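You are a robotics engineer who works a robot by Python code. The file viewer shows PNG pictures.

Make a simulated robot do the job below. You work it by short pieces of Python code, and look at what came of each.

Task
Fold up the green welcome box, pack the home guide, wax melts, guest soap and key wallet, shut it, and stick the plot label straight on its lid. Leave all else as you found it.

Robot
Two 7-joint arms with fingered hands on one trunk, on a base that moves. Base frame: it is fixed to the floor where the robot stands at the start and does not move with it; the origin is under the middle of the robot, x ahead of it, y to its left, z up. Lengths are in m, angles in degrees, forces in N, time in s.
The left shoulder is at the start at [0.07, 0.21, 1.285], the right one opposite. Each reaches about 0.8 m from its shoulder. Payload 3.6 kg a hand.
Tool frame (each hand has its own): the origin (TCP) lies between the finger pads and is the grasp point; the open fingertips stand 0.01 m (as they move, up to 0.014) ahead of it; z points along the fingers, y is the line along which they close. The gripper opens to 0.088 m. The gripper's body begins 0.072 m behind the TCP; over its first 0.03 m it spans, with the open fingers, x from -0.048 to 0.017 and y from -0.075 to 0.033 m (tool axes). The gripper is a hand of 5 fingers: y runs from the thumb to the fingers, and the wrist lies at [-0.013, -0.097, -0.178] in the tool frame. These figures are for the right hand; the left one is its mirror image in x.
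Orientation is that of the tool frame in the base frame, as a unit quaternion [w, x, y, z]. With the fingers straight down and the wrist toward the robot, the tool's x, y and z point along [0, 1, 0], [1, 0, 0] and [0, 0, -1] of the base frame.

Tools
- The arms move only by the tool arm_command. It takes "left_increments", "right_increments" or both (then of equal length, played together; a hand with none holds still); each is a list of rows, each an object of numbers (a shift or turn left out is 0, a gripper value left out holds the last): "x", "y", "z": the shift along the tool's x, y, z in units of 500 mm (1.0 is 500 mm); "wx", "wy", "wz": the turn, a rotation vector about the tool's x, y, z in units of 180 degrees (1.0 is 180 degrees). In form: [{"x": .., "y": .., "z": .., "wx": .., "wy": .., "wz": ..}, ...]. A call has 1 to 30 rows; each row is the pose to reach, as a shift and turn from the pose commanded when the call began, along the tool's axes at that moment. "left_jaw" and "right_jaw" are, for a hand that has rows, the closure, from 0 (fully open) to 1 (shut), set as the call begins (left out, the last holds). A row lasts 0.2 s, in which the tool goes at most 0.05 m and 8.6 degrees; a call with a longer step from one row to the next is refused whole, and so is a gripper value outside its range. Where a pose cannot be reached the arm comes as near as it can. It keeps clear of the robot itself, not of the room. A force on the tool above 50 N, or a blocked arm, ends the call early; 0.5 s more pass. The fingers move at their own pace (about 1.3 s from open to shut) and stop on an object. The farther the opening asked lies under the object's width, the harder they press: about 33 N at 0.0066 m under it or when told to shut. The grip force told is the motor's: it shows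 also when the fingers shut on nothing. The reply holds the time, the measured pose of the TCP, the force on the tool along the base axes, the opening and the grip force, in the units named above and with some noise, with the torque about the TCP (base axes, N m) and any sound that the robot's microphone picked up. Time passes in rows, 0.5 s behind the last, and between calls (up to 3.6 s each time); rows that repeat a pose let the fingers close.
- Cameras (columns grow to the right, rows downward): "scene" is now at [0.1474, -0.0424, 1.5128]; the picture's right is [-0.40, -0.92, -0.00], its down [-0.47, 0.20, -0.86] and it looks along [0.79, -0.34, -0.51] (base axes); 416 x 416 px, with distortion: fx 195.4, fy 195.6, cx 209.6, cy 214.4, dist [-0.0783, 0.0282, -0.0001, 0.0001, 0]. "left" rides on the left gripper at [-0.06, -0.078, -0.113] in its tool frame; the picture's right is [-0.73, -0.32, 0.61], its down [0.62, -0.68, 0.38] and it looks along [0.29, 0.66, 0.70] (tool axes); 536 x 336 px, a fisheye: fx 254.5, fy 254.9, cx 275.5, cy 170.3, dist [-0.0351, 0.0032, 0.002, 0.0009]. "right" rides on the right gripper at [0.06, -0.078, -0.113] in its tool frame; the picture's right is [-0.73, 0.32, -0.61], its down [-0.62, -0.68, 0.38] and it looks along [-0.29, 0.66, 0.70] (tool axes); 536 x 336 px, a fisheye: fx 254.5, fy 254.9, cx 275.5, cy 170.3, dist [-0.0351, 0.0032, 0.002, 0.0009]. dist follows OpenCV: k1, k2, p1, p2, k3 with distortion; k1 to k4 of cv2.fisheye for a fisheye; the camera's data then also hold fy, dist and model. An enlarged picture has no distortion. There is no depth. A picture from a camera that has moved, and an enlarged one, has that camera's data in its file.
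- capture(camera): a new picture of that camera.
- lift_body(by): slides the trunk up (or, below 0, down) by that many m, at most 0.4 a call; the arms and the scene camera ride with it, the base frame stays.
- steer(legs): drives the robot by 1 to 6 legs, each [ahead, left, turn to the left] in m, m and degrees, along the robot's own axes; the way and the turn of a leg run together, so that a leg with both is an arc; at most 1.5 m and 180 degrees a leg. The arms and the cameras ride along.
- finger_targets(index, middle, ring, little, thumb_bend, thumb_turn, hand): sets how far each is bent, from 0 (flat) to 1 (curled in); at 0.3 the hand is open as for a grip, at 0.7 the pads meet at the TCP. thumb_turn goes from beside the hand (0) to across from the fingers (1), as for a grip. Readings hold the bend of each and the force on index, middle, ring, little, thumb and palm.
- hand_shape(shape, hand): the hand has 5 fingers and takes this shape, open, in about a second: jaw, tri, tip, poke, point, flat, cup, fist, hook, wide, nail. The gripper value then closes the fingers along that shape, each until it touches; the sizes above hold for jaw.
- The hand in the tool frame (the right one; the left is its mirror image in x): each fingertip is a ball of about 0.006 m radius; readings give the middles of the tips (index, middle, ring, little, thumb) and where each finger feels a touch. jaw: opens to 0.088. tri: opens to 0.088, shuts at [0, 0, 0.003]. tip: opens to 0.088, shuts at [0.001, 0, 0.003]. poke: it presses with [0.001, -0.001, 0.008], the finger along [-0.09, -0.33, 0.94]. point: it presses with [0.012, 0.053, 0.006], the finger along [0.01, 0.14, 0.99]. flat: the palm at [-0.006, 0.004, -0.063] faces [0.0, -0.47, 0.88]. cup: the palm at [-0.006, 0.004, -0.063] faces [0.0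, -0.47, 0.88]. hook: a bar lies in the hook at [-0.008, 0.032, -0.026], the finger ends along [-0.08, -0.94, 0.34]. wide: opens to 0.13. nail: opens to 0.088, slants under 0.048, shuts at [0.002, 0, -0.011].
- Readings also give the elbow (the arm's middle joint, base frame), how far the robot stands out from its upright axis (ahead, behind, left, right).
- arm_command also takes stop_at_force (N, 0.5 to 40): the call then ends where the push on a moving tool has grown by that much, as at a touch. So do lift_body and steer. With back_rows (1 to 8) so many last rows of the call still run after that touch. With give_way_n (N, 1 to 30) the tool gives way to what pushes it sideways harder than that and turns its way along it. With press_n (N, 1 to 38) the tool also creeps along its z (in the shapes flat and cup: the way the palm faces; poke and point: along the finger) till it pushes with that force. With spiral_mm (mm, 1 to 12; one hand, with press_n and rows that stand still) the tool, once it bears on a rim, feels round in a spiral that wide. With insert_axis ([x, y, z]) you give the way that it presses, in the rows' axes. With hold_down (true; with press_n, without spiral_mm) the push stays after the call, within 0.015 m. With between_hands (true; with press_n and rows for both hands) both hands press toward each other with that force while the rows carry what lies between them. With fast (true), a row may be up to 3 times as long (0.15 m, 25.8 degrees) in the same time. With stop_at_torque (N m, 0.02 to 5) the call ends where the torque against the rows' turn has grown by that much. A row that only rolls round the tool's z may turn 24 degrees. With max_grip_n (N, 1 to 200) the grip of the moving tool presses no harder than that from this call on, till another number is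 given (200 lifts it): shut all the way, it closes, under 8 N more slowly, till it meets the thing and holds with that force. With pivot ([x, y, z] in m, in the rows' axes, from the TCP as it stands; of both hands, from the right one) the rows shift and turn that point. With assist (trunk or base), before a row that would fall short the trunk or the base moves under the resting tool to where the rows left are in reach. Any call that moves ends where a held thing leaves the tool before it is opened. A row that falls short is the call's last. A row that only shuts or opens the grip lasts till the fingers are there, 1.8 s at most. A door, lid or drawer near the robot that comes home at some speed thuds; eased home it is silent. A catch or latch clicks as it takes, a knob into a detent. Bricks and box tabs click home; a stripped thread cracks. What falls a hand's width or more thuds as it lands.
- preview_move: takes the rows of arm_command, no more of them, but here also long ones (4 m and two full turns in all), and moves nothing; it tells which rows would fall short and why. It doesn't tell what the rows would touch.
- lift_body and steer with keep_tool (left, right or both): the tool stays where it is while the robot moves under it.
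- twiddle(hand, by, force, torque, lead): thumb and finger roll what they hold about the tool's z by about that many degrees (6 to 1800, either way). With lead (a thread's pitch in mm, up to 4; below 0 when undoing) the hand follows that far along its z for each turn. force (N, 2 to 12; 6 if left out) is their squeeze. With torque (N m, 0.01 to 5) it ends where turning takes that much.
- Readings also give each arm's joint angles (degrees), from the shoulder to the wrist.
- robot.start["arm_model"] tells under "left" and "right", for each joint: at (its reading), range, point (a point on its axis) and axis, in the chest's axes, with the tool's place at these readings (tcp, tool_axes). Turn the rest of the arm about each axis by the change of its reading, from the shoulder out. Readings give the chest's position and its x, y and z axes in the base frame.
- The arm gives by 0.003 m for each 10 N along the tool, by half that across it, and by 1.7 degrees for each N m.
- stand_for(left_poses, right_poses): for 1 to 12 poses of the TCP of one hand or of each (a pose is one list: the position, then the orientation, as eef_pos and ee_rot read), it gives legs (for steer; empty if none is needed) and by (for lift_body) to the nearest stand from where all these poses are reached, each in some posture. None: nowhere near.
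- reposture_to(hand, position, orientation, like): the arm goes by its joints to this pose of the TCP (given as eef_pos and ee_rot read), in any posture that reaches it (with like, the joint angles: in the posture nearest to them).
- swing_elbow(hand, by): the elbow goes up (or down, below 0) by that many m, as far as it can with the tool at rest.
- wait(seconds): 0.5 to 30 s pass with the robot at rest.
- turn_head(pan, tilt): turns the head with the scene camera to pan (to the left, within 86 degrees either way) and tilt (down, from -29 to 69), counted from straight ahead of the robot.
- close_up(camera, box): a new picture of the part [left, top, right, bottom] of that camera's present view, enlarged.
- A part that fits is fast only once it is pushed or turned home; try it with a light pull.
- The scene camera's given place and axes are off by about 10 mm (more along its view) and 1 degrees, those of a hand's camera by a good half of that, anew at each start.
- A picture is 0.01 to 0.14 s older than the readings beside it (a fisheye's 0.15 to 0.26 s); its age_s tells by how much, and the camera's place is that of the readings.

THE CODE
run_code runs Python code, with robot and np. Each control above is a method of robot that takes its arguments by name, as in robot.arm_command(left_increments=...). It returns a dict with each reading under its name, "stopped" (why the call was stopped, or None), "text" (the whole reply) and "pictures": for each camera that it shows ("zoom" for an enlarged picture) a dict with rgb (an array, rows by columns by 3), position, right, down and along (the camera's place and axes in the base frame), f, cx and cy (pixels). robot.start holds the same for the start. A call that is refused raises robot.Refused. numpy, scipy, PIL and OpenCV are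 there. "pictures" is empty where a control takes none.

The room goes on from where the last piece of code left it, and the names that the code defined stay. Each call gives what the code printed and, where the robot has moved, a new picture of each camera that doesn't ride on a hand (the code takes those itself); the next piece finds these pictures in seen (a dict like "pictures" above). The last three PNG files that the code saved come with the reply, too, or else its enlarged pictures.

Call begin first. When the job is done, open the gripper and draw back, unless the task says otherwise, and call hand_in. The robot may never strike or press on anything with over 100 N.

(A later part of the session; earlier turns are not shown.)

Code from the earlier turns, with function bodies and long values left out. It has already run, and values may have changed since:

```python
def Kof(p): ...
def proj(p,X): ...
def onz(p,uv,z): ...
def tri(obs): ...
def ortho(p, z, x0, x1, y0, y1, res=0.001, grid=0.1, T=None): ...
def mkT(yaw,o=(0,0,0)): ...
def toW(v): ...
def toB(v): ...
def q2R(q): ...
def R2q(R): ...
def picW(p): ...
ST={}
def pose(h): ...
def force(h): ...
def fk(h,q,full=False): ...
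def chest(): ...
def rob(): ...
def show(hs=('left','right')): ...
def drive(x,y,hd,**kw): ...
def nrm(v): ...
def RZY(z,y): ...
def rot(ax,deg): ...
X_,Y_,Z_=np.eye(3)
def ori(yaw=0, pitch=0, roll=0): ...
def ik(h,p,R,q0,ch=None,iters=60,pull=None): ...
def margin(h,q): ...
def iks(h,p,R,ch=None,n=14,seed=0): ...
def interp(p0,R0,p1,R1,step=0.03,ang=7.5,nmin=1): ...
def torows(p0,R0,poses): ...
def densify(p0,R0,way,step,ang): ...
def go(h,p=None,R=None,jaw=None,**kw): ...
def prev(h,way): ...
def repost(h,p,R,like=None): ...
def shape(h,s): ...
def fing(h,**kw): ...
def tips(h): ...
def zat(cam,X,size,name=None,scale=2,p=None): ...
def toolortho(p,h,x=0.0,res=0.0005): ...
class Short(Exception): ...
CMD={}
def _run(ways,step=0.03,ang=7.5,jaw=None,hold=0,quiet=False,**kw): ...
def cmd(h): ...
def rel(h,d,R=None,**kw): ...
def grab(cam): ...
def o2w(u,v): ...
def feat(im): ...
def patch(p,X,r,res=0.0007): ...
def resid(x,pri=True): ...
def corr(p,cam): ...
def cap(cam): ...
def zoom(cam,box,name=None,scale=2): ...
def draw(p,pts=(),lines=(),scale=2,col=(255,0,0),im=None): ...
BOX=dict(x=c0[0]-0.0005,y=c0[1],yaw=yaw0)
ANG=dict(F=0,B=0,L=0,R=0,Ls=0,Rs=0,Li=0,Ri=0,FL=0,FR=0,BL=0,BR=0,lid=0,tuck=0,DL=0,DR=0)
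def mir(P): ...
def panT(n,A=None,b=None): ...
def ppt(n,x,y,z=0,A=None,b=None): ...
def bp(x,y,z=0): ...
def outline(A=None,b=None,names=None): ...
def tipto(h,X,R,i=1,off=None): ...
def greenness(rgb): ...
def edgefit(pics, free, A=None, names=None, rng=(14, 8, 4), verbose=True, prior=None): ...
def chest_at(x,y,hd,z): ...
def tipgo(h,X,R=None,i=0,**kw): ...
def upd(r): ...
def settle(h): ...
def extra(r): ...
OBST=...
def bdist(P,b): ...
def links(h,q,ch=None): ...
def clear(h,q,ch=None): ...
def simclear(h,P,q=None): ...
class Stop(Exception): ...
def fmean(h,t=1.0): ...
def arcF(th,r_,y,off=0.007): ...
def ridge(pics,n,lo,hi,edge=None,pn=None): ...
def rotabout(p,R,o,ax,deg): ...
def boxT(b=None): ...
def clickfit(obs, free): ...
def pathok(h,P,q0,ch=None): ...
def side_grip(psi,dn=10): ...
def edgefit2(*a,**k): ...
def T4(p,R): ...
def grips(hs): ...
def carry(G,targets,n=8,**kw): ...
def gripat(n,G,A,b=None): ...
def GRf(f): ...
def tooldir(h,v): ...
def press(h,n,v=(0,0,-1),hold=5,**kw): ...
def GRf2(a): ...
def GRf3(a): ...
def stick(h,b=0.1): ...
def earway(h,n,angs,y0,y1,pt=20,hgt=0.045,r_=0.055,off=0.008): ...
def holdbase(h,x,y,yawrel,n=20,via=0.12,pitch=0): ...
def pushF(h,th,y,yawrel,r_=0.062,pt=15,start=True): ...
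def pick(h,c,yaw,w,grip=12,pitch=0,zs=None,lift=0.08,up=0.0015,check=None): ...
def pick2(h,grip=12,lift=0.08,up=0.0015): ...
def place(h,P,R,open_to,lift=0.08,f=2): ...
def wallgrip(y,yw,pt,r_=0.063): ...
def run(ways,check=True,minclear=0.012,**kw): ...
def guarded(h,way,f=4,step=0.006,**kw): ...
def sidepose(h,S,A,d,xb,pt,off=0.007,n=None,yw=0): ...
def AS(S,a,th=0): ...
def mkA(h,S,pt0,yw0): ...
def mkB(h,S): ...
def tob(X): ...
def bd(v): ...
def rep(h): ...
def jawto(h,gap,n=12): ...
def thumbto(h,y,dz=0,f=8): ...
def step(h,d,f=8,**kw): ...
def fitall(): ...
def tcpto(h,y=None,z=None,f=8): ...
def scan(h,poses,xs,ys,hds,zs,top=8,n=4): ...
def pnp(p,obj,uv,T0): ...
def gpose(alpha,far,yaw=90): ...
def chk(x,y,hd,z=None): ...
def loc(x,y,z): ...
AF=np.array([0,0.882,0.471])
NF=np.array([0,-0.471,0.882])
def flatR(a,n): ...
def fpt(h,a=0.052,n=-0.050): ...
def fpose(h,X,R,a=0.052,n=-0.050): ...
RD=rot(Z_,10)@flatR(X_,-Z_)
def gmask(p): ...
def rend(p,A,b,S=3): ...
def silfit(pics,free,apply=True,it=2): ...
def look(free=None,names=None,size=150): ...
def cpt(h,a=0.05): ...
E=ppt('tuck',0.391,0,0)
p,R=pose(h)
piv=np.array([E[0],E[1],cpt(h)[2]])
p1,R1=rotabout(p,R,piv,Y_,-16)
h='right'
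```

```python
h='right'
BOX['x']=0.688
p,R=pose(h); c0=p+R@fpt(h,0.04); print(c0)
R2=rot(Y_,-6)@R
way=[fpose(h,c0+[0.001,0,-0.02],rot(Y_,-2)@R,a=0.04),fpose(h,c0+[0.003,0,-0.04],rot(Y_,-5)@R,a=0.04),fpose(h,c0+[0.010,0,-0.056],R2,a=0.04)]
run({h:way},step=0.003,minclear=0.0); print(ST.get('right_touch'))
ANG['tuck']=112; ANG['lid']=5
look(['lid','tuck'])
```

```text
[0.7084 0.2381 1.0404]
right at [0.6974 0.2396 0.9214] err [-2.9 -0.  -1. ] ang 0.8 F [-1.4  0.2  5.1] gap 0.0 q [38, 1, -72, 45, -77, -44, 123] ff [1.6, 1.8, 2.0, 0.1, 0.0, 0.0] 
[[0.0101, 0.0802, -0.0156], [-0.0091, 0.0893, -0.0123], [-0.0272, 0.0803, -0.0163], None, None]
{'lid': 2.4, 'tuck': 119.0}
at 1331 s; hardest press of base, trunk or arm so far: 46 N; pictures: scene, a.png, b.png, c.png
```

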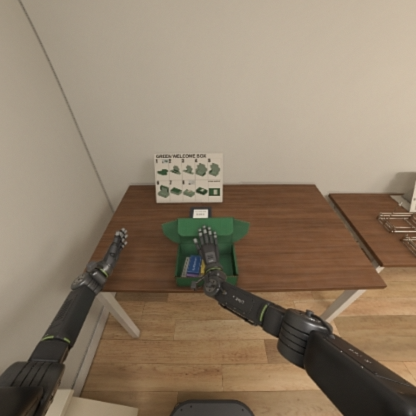

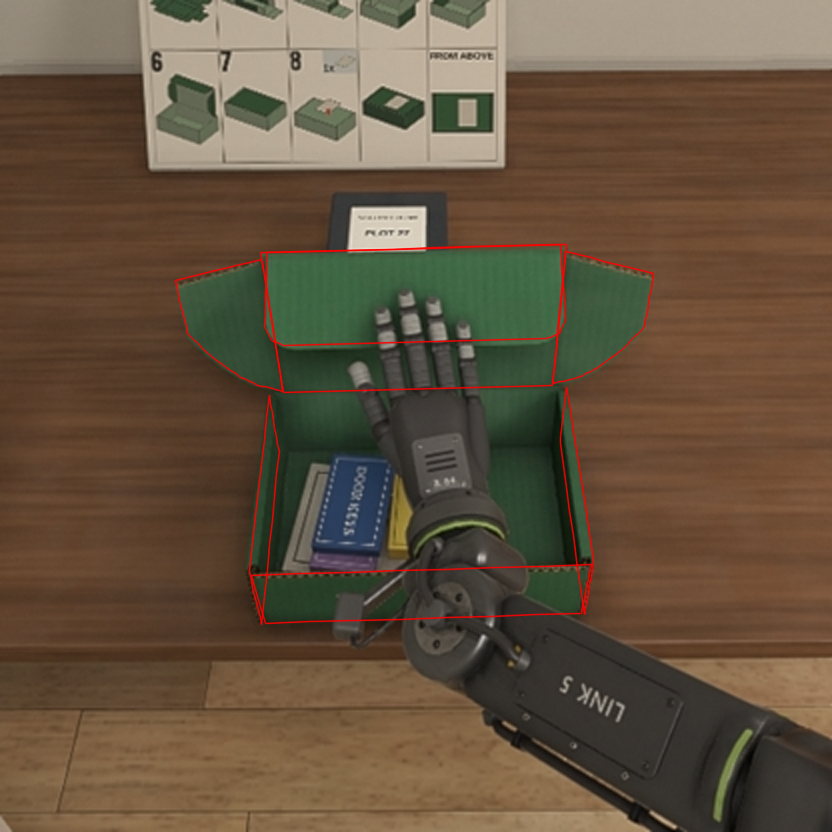

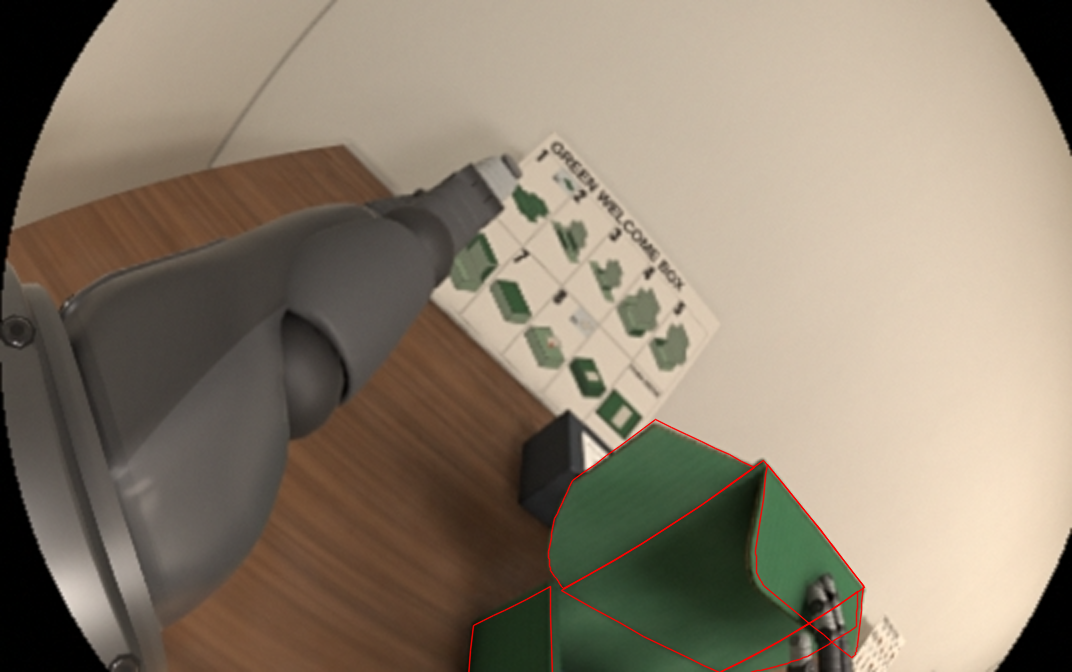

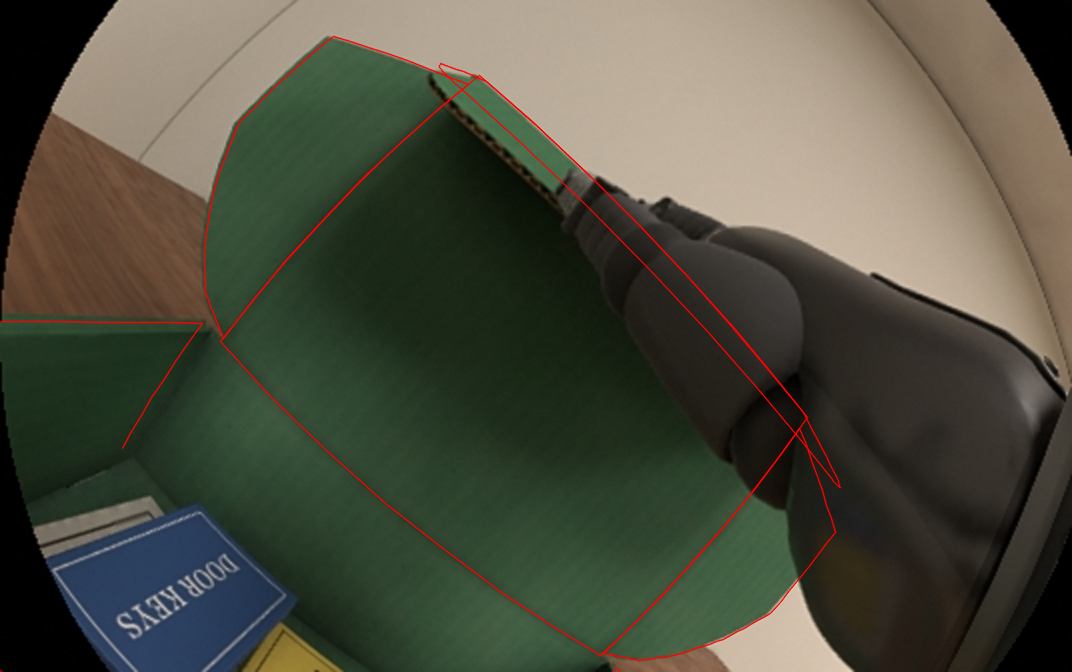

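```python
h='right'
P_push=pose(h); print(tips(h))
rel(h,[-0.018,0,0.03],step=0.005,minclear=0,quiet=True); rel(h,[-0.02,0,0.03],step=0.008,hold=3,minclear=0)
ANG['tuck']=95; ANG['lid']=6
look(['lid','tuck'])
```

```text
[[0.728  0.2609 0.9974]
 [0.739  0.244  1.0035]
 [0.7352 0.2233 0.9998]
 [0.7204 0.2022 0.9908]
 [0.6892 0.2777 0.9793]]
right at [0.6621 0.2389 0.9807] err [-1.3 -0.   0.2] ang 0.2 F [0.2 0.7 0.4] gap 0.0806 q [33, 12, -68, 75, -61, -48, 96] ff [0.1, 0.0, 0.0, 0.0, 0.0, 0.1] 
{'lid': 6.8, 'tuck': 85.7}
at 1335 s; hardest press of base, trunk or arm so far: 46 N; pictures: scene, a.png, b.png, c.png
```

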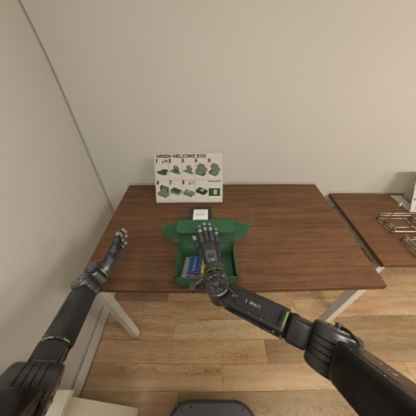

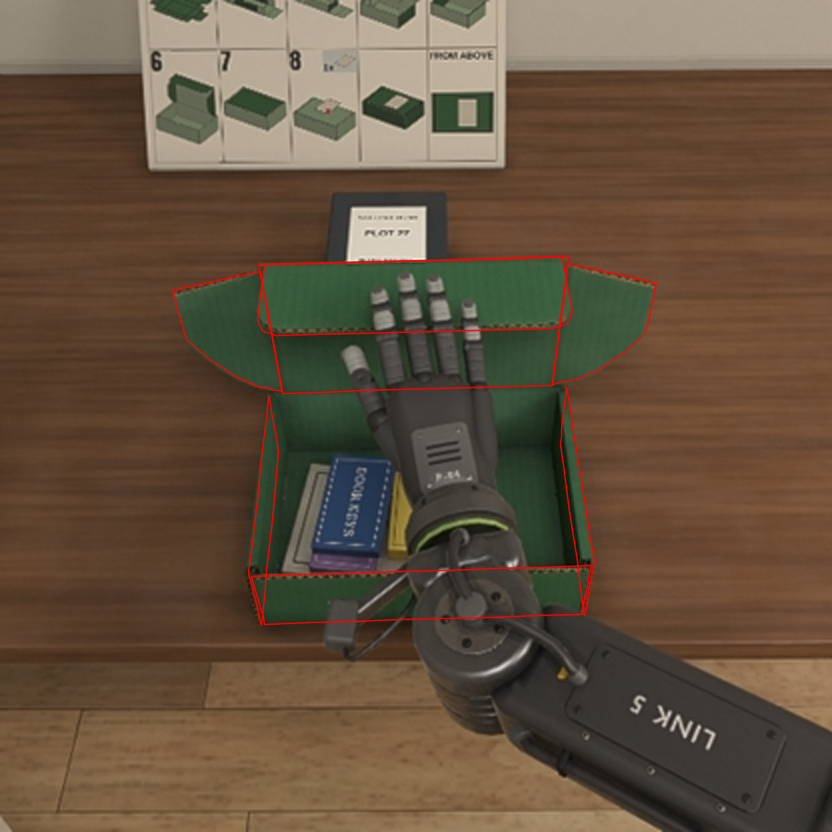

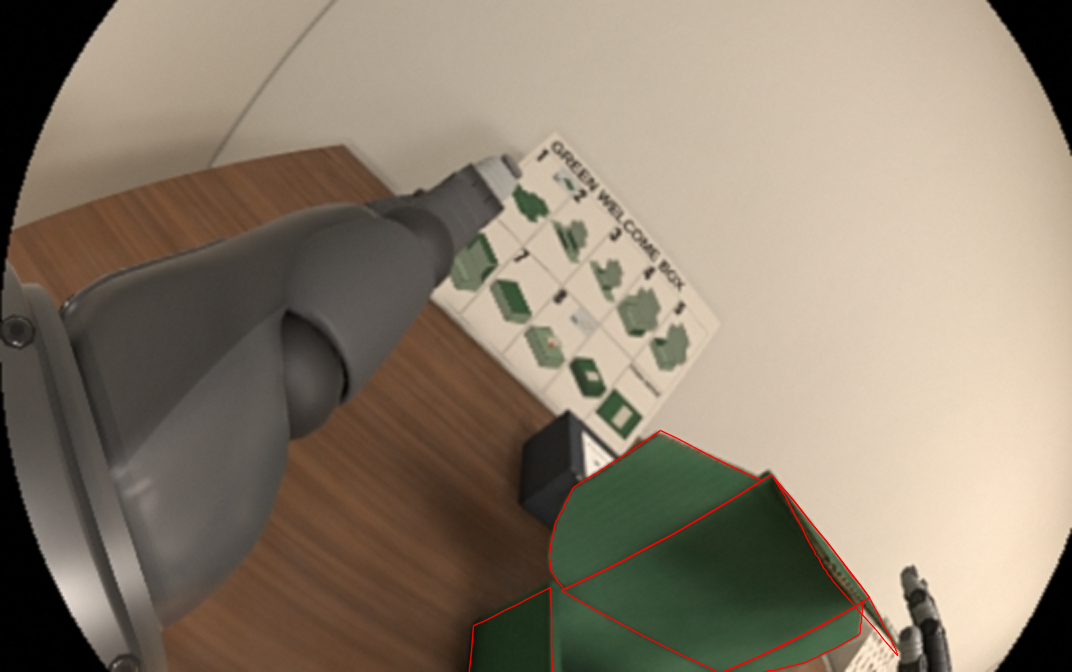

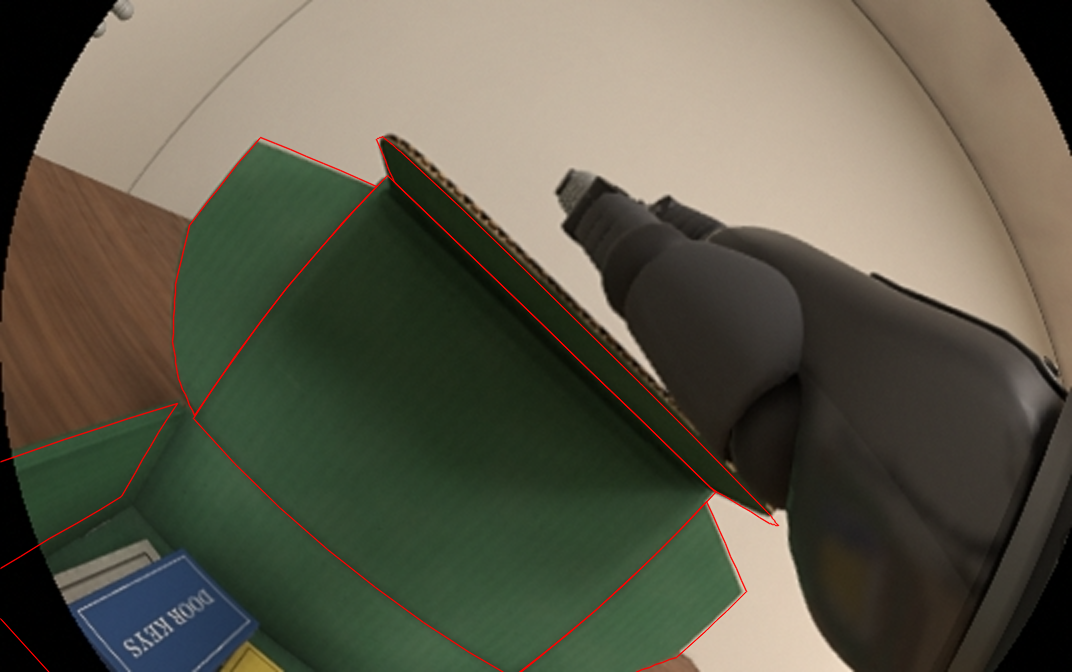

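```python
h='right'
R=pose(h)[1]; tm=np.array(ST['right_fingertips'][1])
def tk(th,lid,r=0.052,off=0.0075):
    A=dict(ANG); A['tuck']=th; A['lid']=lid; return ppt('tuck',0.319+r,0.004,-off,A)
way=[(tk(th,l,r)-R@tm,R) for th,l,r in[(80,7,0.052),(100,7,0.052),(115,6,0.053),(128,5,0.054),(138,4,0.055)]]
run({h:way},step=0.003,minclear=0.0,hold=2); print(ST.get('right_touch'),tips(h)[1],tk(138,4,0.055))
ANG['tuck']=136; ANG['lid']=4
look(['lid','tuck'])
```

```text
right at [0.6822 0.2359 0.9079] err [-1.4  0.4  0.9] ang 0.5 F [-1.8  0.   2.2] gap 0.0001 q [36, 2, -72, 47, -78, -45, 123] ff [0.6, 1.8, 0.8, 0.1, 0.0, 0.0] 
[[0.0088, 0.0791, -0.0146], [-0.0089, 0.0889, -0.013], [-0.0282, 0.0798, -0.0146], None, None] [0.7251 0.2397 0.9888] [0.7284 0.2406 0.9828]
{'lid': 4.7, 'tuck': 130.7}
at 1343 s; hardest press of base, trunk or arm so far: 46 N; pictures: scene, a.png, b.png, c.png
```

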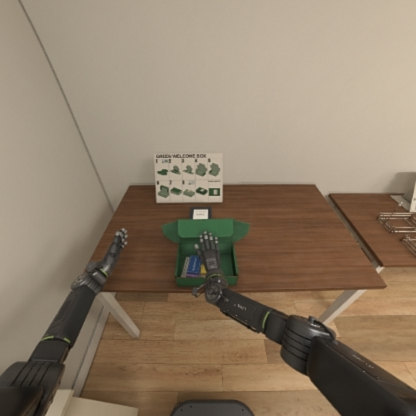

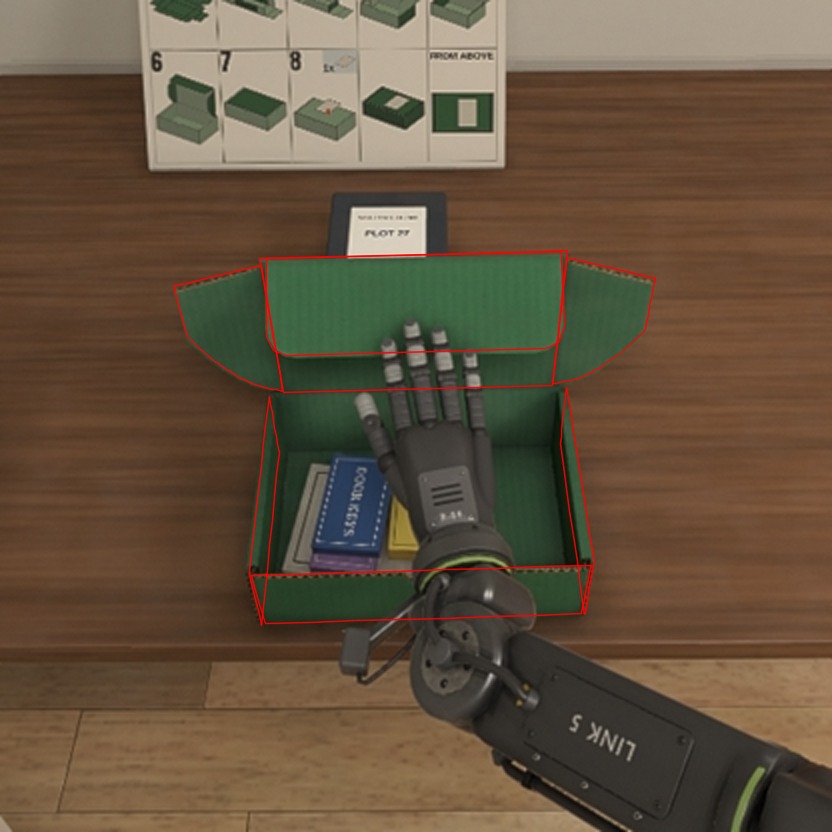

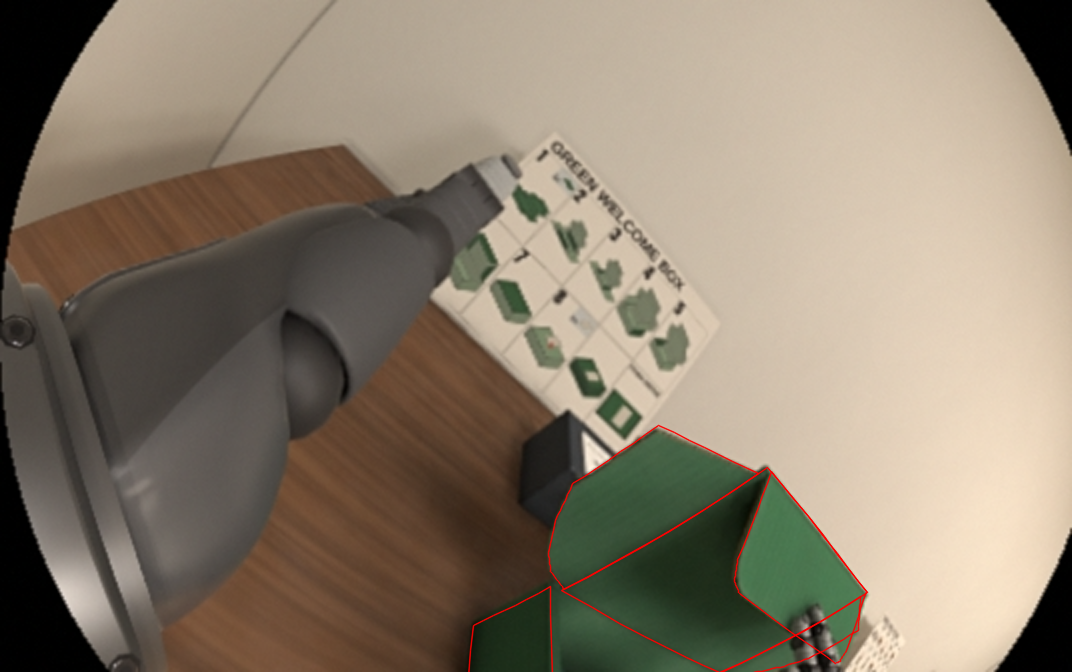

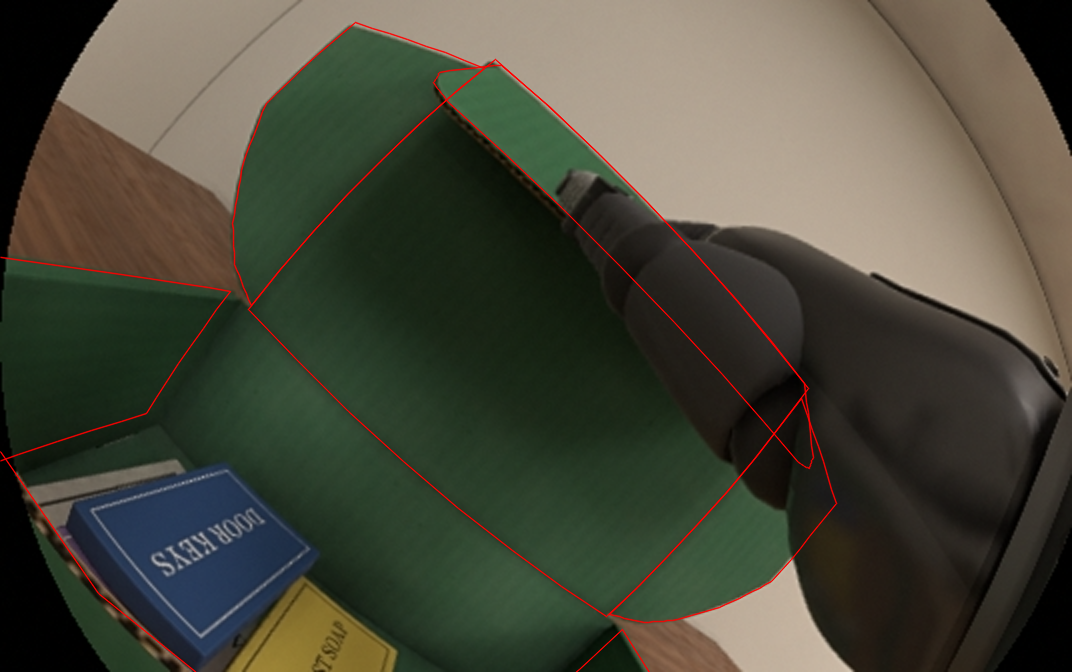

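```python
h='right'
rel(h,[0.0105,0,-0.008],step=0.002,minclear=0,hold=2); print(ST.get('right_touch'))
ANG['tuck']=142
z=zat('scene',bp(0.02,0,0.13),150); silfit([z,cap('left'),cap('right')],['lid','tuck'])
rel(h,[-0.025,0,0.02],step=0.005,minclear=0,quiet=True); rel(h,[-0.025,0,0.04],step=0.008,hold=3,minclear=0)
ANG['tuck']=104; ANG['lid']=6
look(['lid','tuck'])
```

```text
right at [0.693  0.2368 0.9007] err [-1.   1.4  1.7] ang 0.8 F [-1.4 -0.2  4.7] gap 0.0001 q [38, -1, -74, 38, -81, -45, 130] ff [0.1, 4.3, 0.4, 0.1, 0.0, 0.0] 
[None, [-0.0089, 0.089, -0.0131], [-0.028, 0.0812, -0.0143], None, None]
{'lid': 2.7, 'tuck': 139.5}
right at [0.6458 0.2362 0.9597] err [ 2.  -0.3 -0.3] ang 0.2 F [-0.6  0.1 -0.5] gap 0.0001 q [30, 12, -69, 75, -64, -49, 100] ff [0.0, 0.1, 0.0, 0.0, 0.0, 0.1] 
{'lid': 7.6, 'tuck': 106.8}
at 1349 s; hardest press of base, trunk or arm so far: 46 N; pictures: scene, a.png, b.png, c.png
```

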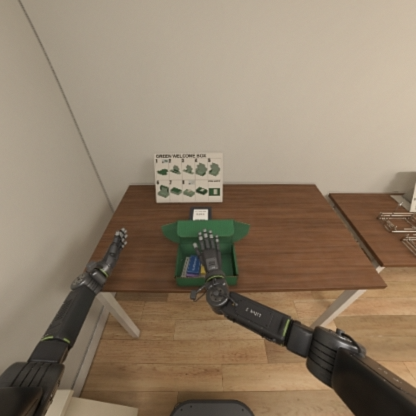

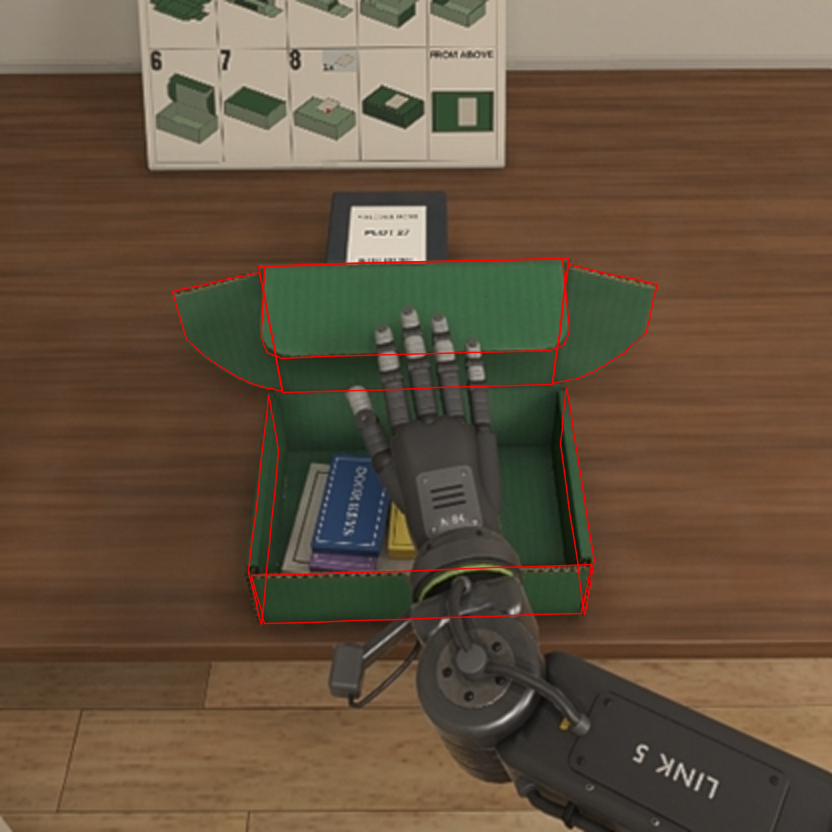

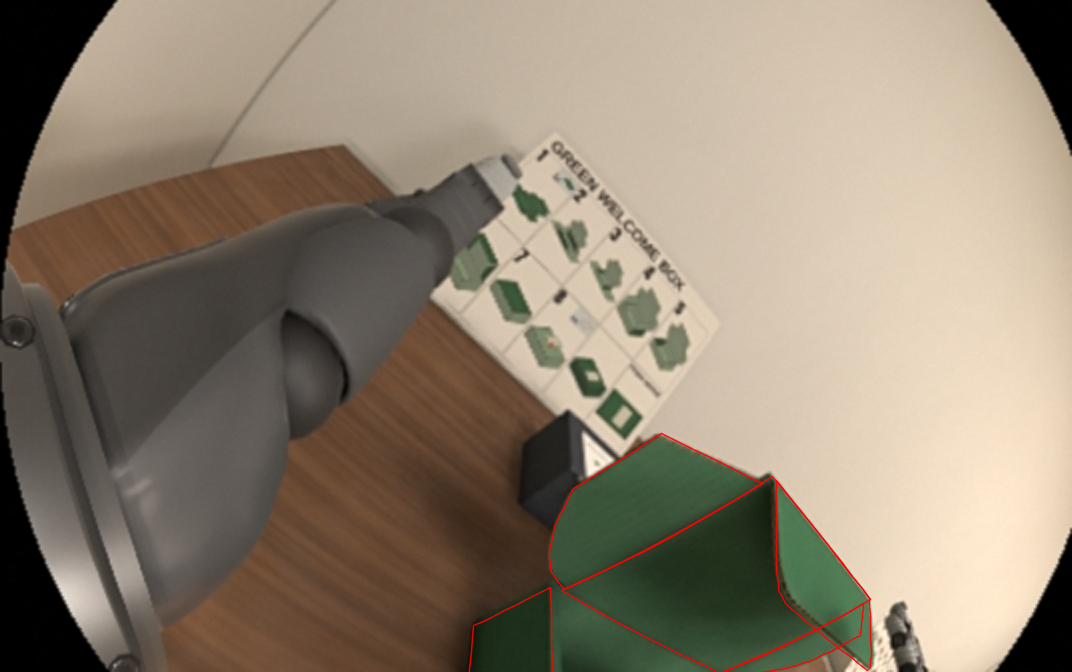

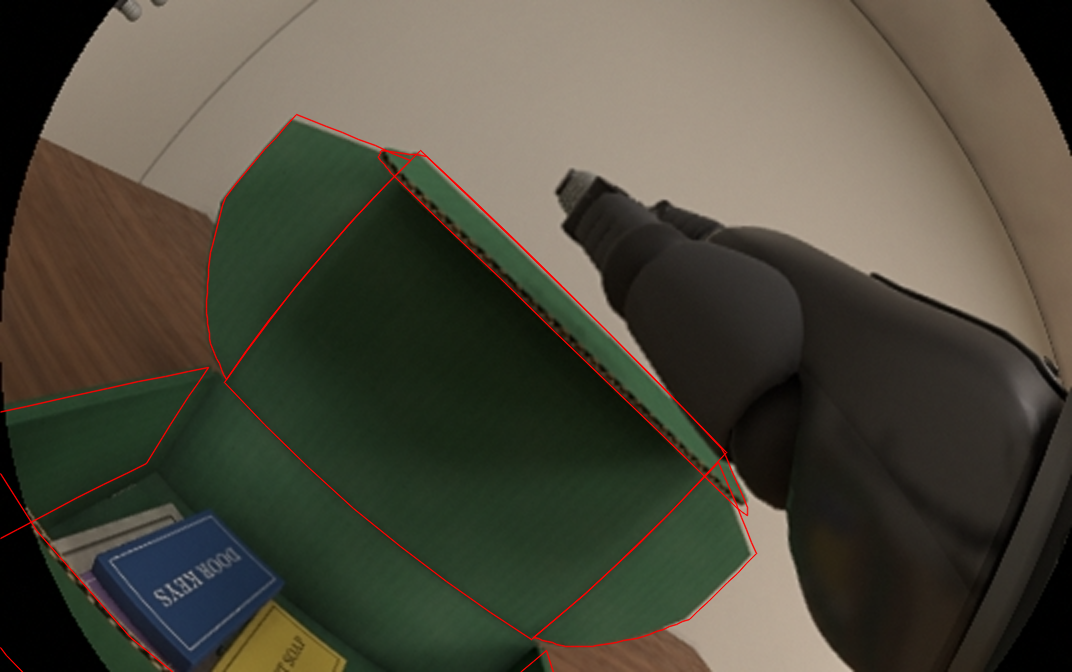

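```python
OBST['lid']=([0.69,0.12,0.86],[0.785,0.35,1.025]); OBST['flaps']=([0.755,0.05,0.86],[0.785,0.42,1.02])
def dpt(side,th,lid=None,r=0.0695,s=0.098,off=0):
    A=dict(ANG); n='DL' if side=='left' else 'DR'; A[n]=th
    if lid is not None: A['lid']=lid
    return ppt(n,0.159+s,(0.1145+r)*(1 if side=='left' else -1),-off,A)
EL,ER=dpt('left',0),dpt('right',0); print(EL,ER)
RLc=flatR(X_,-Y_); RRc=flatR(X_,Y_)
run({'right':[fpose('right',[0.62,0.18,1.04],RD),fpose('right',[0.64,0.03,1.0],flatR(X_,[0,0.8,-0.6])),fpose('right',ER+[-0.05,-0.04,0],RRc),fpose('right',ER+[0,-0.03,0],RRc)]},step=0.025,minclear=0.003)
run({'left':[fpose('left',EL+[0,0.03,0],RLc)]},step=0.02,minclear=0.003)
upd(robot.lift_body(by=-0.04,keep_tool='both')); CMD.clear(); show()
look(['x','y','yaw','lid','tuck','DL','DR'])
```

```text
[0.76   0.4216 0.9571] [0.7703 0.0537 0.9571]
right at [0.7138 0.0737 0.9649] err [-4.5 -0.  -1.2] ang 0.3 F [-0.6  0.4 -0.2] gap 0.0001 q [29, 15, -28, 44, -10, 28, 125] ff [0.0, 0.1, 0.1, 0.1, 0.0, 0.0] 
left at [0.7092 0.4009 0.9697] err [ 1.3 -0.7  3.6] ang 0.2 F [ 0.1 -0.2 -0.5] gap 0.0001 q [25, 12, -6, 46, 136, -34, -37] ff [0.1, 0.1, 0.0, 0.0, 0.1, 0.0] 
left p [0.7079 0.4007 0.9692] z [ 0.47 -0.88  0.  ] y [0.88 0.47 0.  ] F [-0.6 -0.2  0.4] gap 0.0001 q [21.6, 17.6, -13.2, 59.9, 136.4, -24.9, -27.3] ff [0.0, 0.0, 0.1, 0.0, 0.0, 0.0]
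right p [0.7135 0.0732 0.9651] z [ 0.47  0.88 -0.  ] y [ 0.88 -0.47 -0.01] F [-0.5  0.1 -0.8] gap 0.0001 q [25.8, 19.2, -28.1, 58.4, -15.5, 18.7, 132.8] ff [0.0, 0.0, 0.1, 0.0, 0.1, 0.0]
t 1357.6 rob [ 0.0504  0.2169 -0.4   ] chest z 1.3024 stopped None
{'x': 689.0, 'y': 236.4, 'yaw': 1.5, 'lid': 8.6, 'tuck': 104.1, 'DL': -0.1, 'DR': 2.1}
at 1358 s; hardest press of base, trunk or arm so far: 46 N; pictures: scene, a.png, b.png, c.png
```

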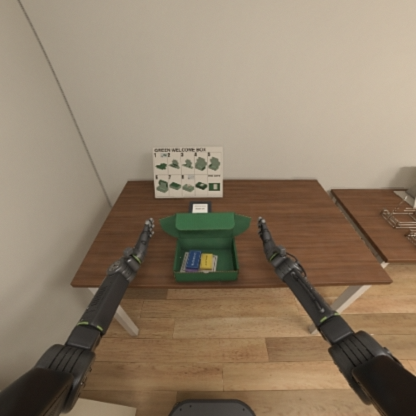

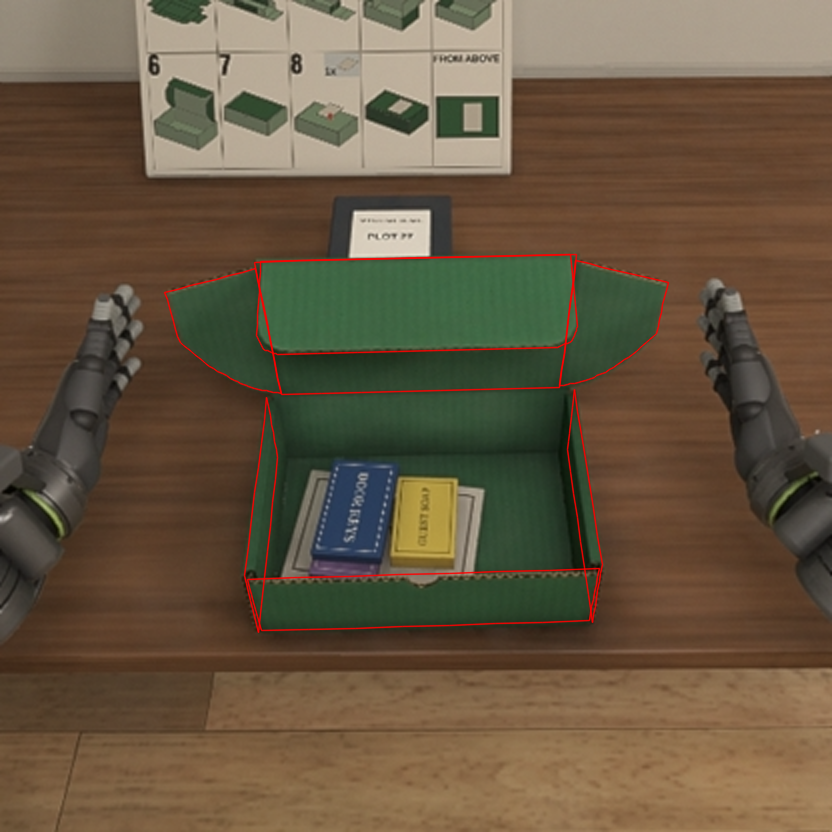

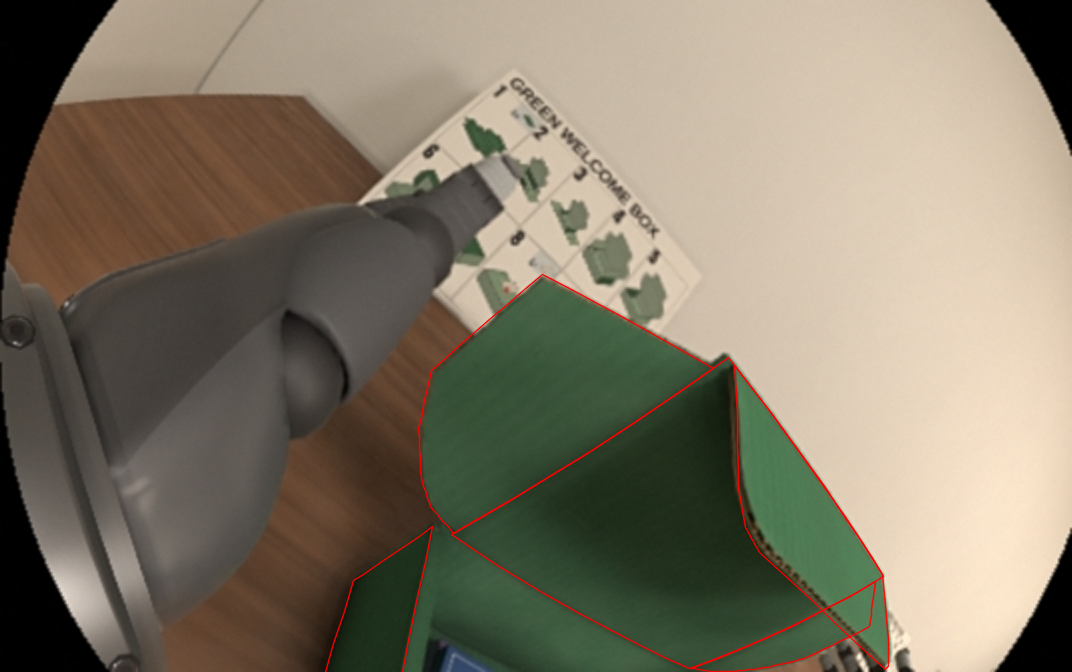

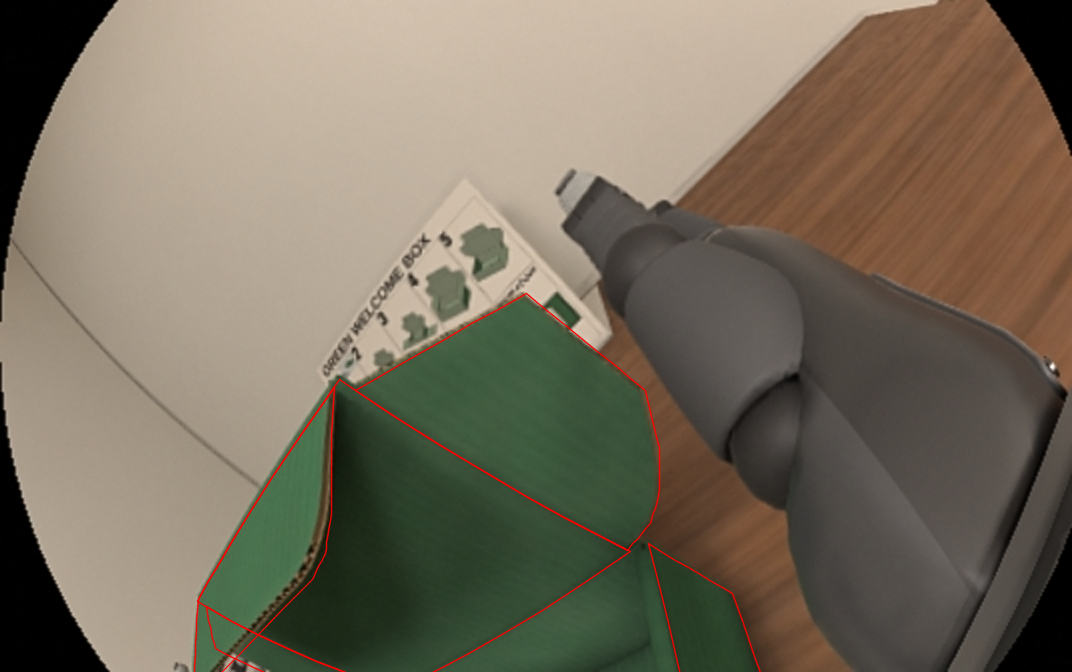

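```python
OB_l2=OBST.pop('lid'); OB_f=OBST.pop('flaps')
EL,ER=dpt('left',0),dpt('right',2); print(EL,ER)
RLc=rot(Z_,-5+1.5)@flatR(X_,-Y_); RRc=rot(Z_,5+1.5)@flatR(X_,Y_)
run({'left':[fpose('left',EL+[0,0.008,0],RLc,a=0.053)],'right':[fpose('right',ER+[0,-0.008,0],RRc,a=0.053)]},step=0.005,hold=2,minclear=0)
def both(dl,dr,**kw):
    return run({'left':[(cmd('left')[0]+np.array(dl,float),None)],'right':[(cmd('right')[0]+np.array(dr,float),None)]},**{'step':0.002,'minclear':0,'quiet':True,**kw})
def st2():
    for h in('left','right'): print('  ',h,cpt(h,0.053),force(h).round(1),ST[h+'_finger forces'][:4])
for i in range(8):
    fl=sum(ST['left_finger forces'][:4]); fr=sum(ST['right_finger forces'][:4])
    if fl>1.5 and fr>1.5: break
    both([0,-0.002 if fl<=fr+0.5 or fl<0.6 else 0,0],[0,0.002 if fr<=fl+0.5 or fr<0.6 else 0,0]); st2()
print(ST.get('left_touch'),ST.get('right_touch'))
```

```text
[0.7598 0.4223 0.9569] [0.767  0.0544 0.9567]
left at [0.7032 0.3844 0.9637] err [-0.6  0.8 -2.2] ang 0.2 F [-0.1 -0.1  0.7] gap 0.0001 q [22, 17, -15, 58, 136, -28, -27] ff [0.1, 0.1, 0.1, 0.0, 0.1, 0.1] 
right at [0.7084 0.091  0.9649] err [-0.2  1.  -0.8] ang 0.6 F [-0.2 -0.1 -0.9] gap 0.0001 q [29, 20, -33, 54, -16, 25, 136] ff [0.0, 0.1, 0.0, 0.0, 0.1, 0.1] 
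   left [0.7594 0.4286 0.9575] [0.4 0.3 0.2] [0.1, 0.0, 0.1, 0.1]
   right [0.7665 0.0507 0.9566] [ 0.3  0.3 -0.3] [0.1, 0.1, 0.0, 0.0]
   left [0.7595 0.4259 0.9572] [-0.2  0.4  0.2] [0.0, 0.1, 0.0, 0.0]
   right [0.7675 0.0513 0.9569] [-0.9  0.6  0.4] [0.1, 0.1, 0.0, 0.0]
   left [0.7607 0.4237 0.956 ] [-0.1 -0.2 -0.1] [0.0, 0.0, 0.0, 0.0]
   right [0.768  0.0539 0.9579] [-0.7  0.5  0.5] [0.1, 0.0, 0.0, 0.1]
   left [0.761  0.4233 0.9557] [ 0.   0.3 -0.1] [0.0, 0.0, 0.0, 0.0]
   right [0.7674 0.0562 0.9558] [ 0.3  0.8 -0.8] [0.0, 0.1, 0.0, 0.0]
   left [0.761  0.4209 0.9573] [ 0.1 -0.4 -0.2] [0.0, 0.0, 0.0, 0.0]
   right [0.7676 0.0583 0.9571] [ 0.7 -1.  -0.4] [0.0, 0.3, 0.4, 0.0]
   left [0.7598 0.42   0.9557] [0.4 1.4 0. ] [0.2, 0.0, 0.7, 0.1]
   right [0.7677 0.0587 0.9572] [-0.5 -1.2  0.4] [0.1, 0.0, 0.6, 0.1]
   left [0.7591 0.4205 0.9558] [ 1.   3.8 -0.4] [3.8, 0.0, 0.3, 0.0]
   right [0.7685 0.06   0.9568] [-0.2 -2.5 -0.3] [1.1, 0.0, 1.3, 0.0]
[[-0.0098, 0.0733, -0.0192], None, None, None, None] [[0.01, 0.073, -0.0241], None, [-0.028, 0.0743, -0.0234], None, None]
at 1365 s; hardest press of base, trunk or arm so far: 46 N; pictures: scene
```

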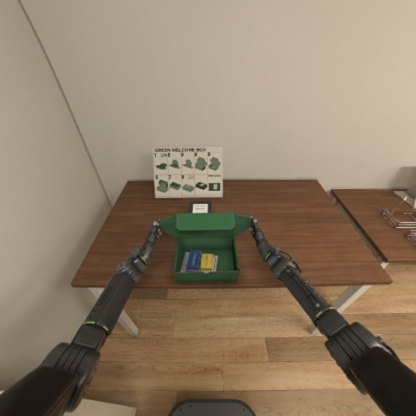

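```python
for i in range(3):
    both([-0.004,-0.0012,-0.0012],[-0.004,0.0012,-0.0012]); st2()
print(ST.get('left_touch'),ST.get('right_touch'))
ANG['lid']=14
look(['x','lid','DL','DR'])
```

```text
left [0.757  0.4164 0.9558] [-0.3  2.9  0.8] [0.3, 0.0, 3.1, 0.0]
   right [0.7646 0.0593 0.9565] [-0.3 -2.9  0.6] [1.2, 0.0, 2.2, 0.0]
   left [0.752  0.4146 0.9555] [ 0.7  2.4 -0.3] [1.8, 0.4, 0.3, 0.0]
   right [0.76  0.06  0.955] [ 1.1 -3.4  1. ] [1.0, 0.0, 2.8, 0.2]
   left [0.7489 0.4186 0.9531] [0.2 5.9 1. ] [0.8, 4.2, 0.5, 0.1]
   right [0.755  0.0604 0.9547] [ 1.4 -4.8  1.4] [2.3, 0.0, 3.0, 0.1]
[[-0.0088, 0.0714, -0.0225], [0.0084, 0.0734, -0.0217], [0.0279, 0.0763, -0.02], None, None] [[0.01, 0.0704, -0.0252], None, [-0.0276, 0.075, -0.0227], None, None]
{'x': 688.5, 'lid': 12.0, 'DL': 6.7, 'DR': 9.9}
at 1368 s; hardest press of base, trunk or arm so far: 46 N; pictures: scene, a.png, b.png, c.png
```

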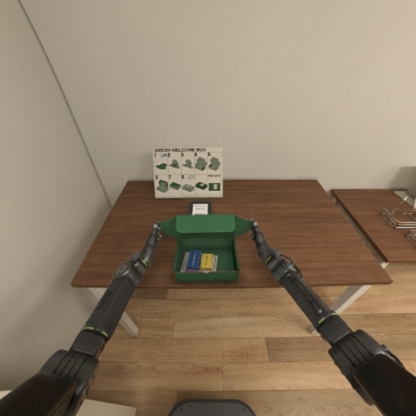

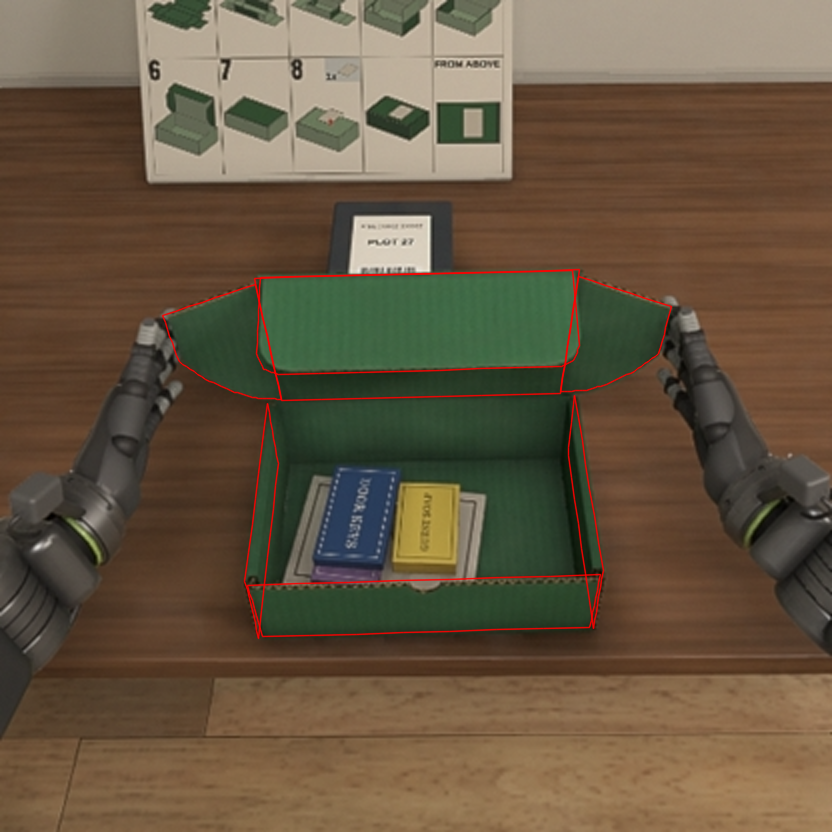

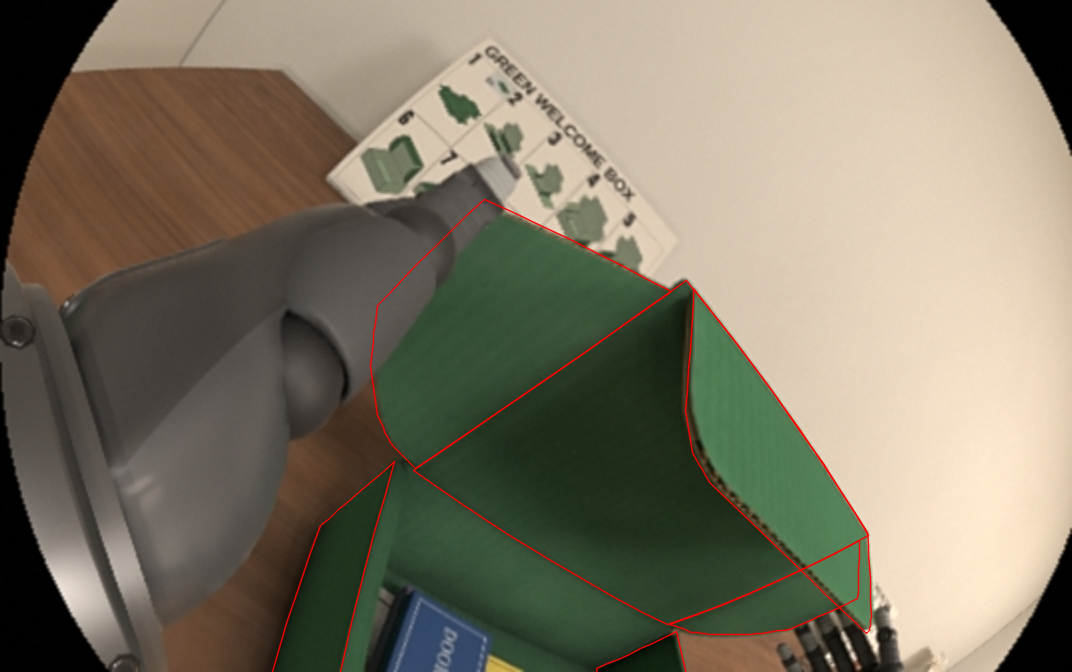

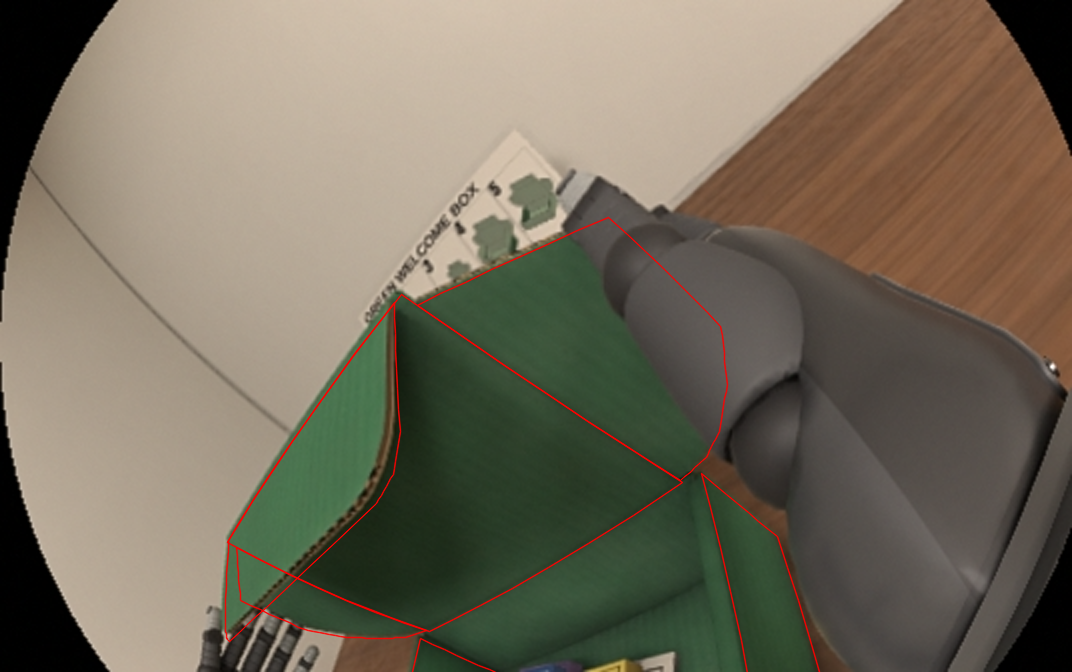

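```python
def clap(th,lid,inw=0.003,a=0.053,g=5,r=0.0695,off=0):
    out={}
    for h,sg in(('left',-1),('right',1)):
        R=rot(Z_,sg*g+1.5)@flatR(X_,sg*Y_)
        out[h]=fpose(h,dpt(h,th,lid,r=r,off=off)+[0,sg*inw,-0.002],R,a=a)
    return out
def clapgo(L,**kw):
    W=[clap(*l) if not isinstance(l,dict) else clap(**l) for l in L]
    run({h:[w[h] for w in W] for h in('left','right')},**{'step':0.003,'minclear':0,'quiet':True,**kw}); st2()
clapgo([(14,12,0.006)]); clapgo([(22,11,0.006)])
if max(abs(force('left')[1]),abs(force('right')[1]))<14:
    clapgo([(32,10,0.005),(42,9,0.004)])
print(ST.get('left_touch'),ST.get('right_touch'))
ANG['DL']=ANG['DR']=42; ANG['lid']=9
look(['x','yaw','lid','DL','DR'])
```

```text
left [0.737  0.4157 0.953 ] [-0.2  3.8  0.4] [1.4, 0.2, 2.3, 0.0]
   right [0.7467 0.059  0.9515] [ 1.1 -2.2  0.9] [0.0, 0.0, 2.4, 0.0]
   left [0.7303 0.4121 0.9514] [0.3 5.1 0.2] [0.6, 0.6, 3.8, 0.0]
   right [0.7375 0.0582 0.9511] [ 1.2 -5.8  0.9] [0.1, 0.0, 5.6, 0.0]
   left [0.713  0.3998 0.9505] [0.1 4.  0.8] [0.0, 0.1, 2.7, 0.1]
   right [0.7217 0.0736 0.9514] [-0.3 -4.9  0.6] [3.1, 0.2, 0.7, 0.0]
[None, None, [0.0274, 0.074, -0.0217], None, None] [[0.0109, 0.0697, -0.0267], None, [-0.0277, 0.0738, -0.0249], None, None]
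{'x': 681.4, 'yaw': 0.8, 'lid': 9.5, 'DL': 41.7, 'DR': 37.6}
at 1374 s; hardest press of base, trunk or arm so far: 46 N; pictures: scene, a.png, b.png, c.png
```

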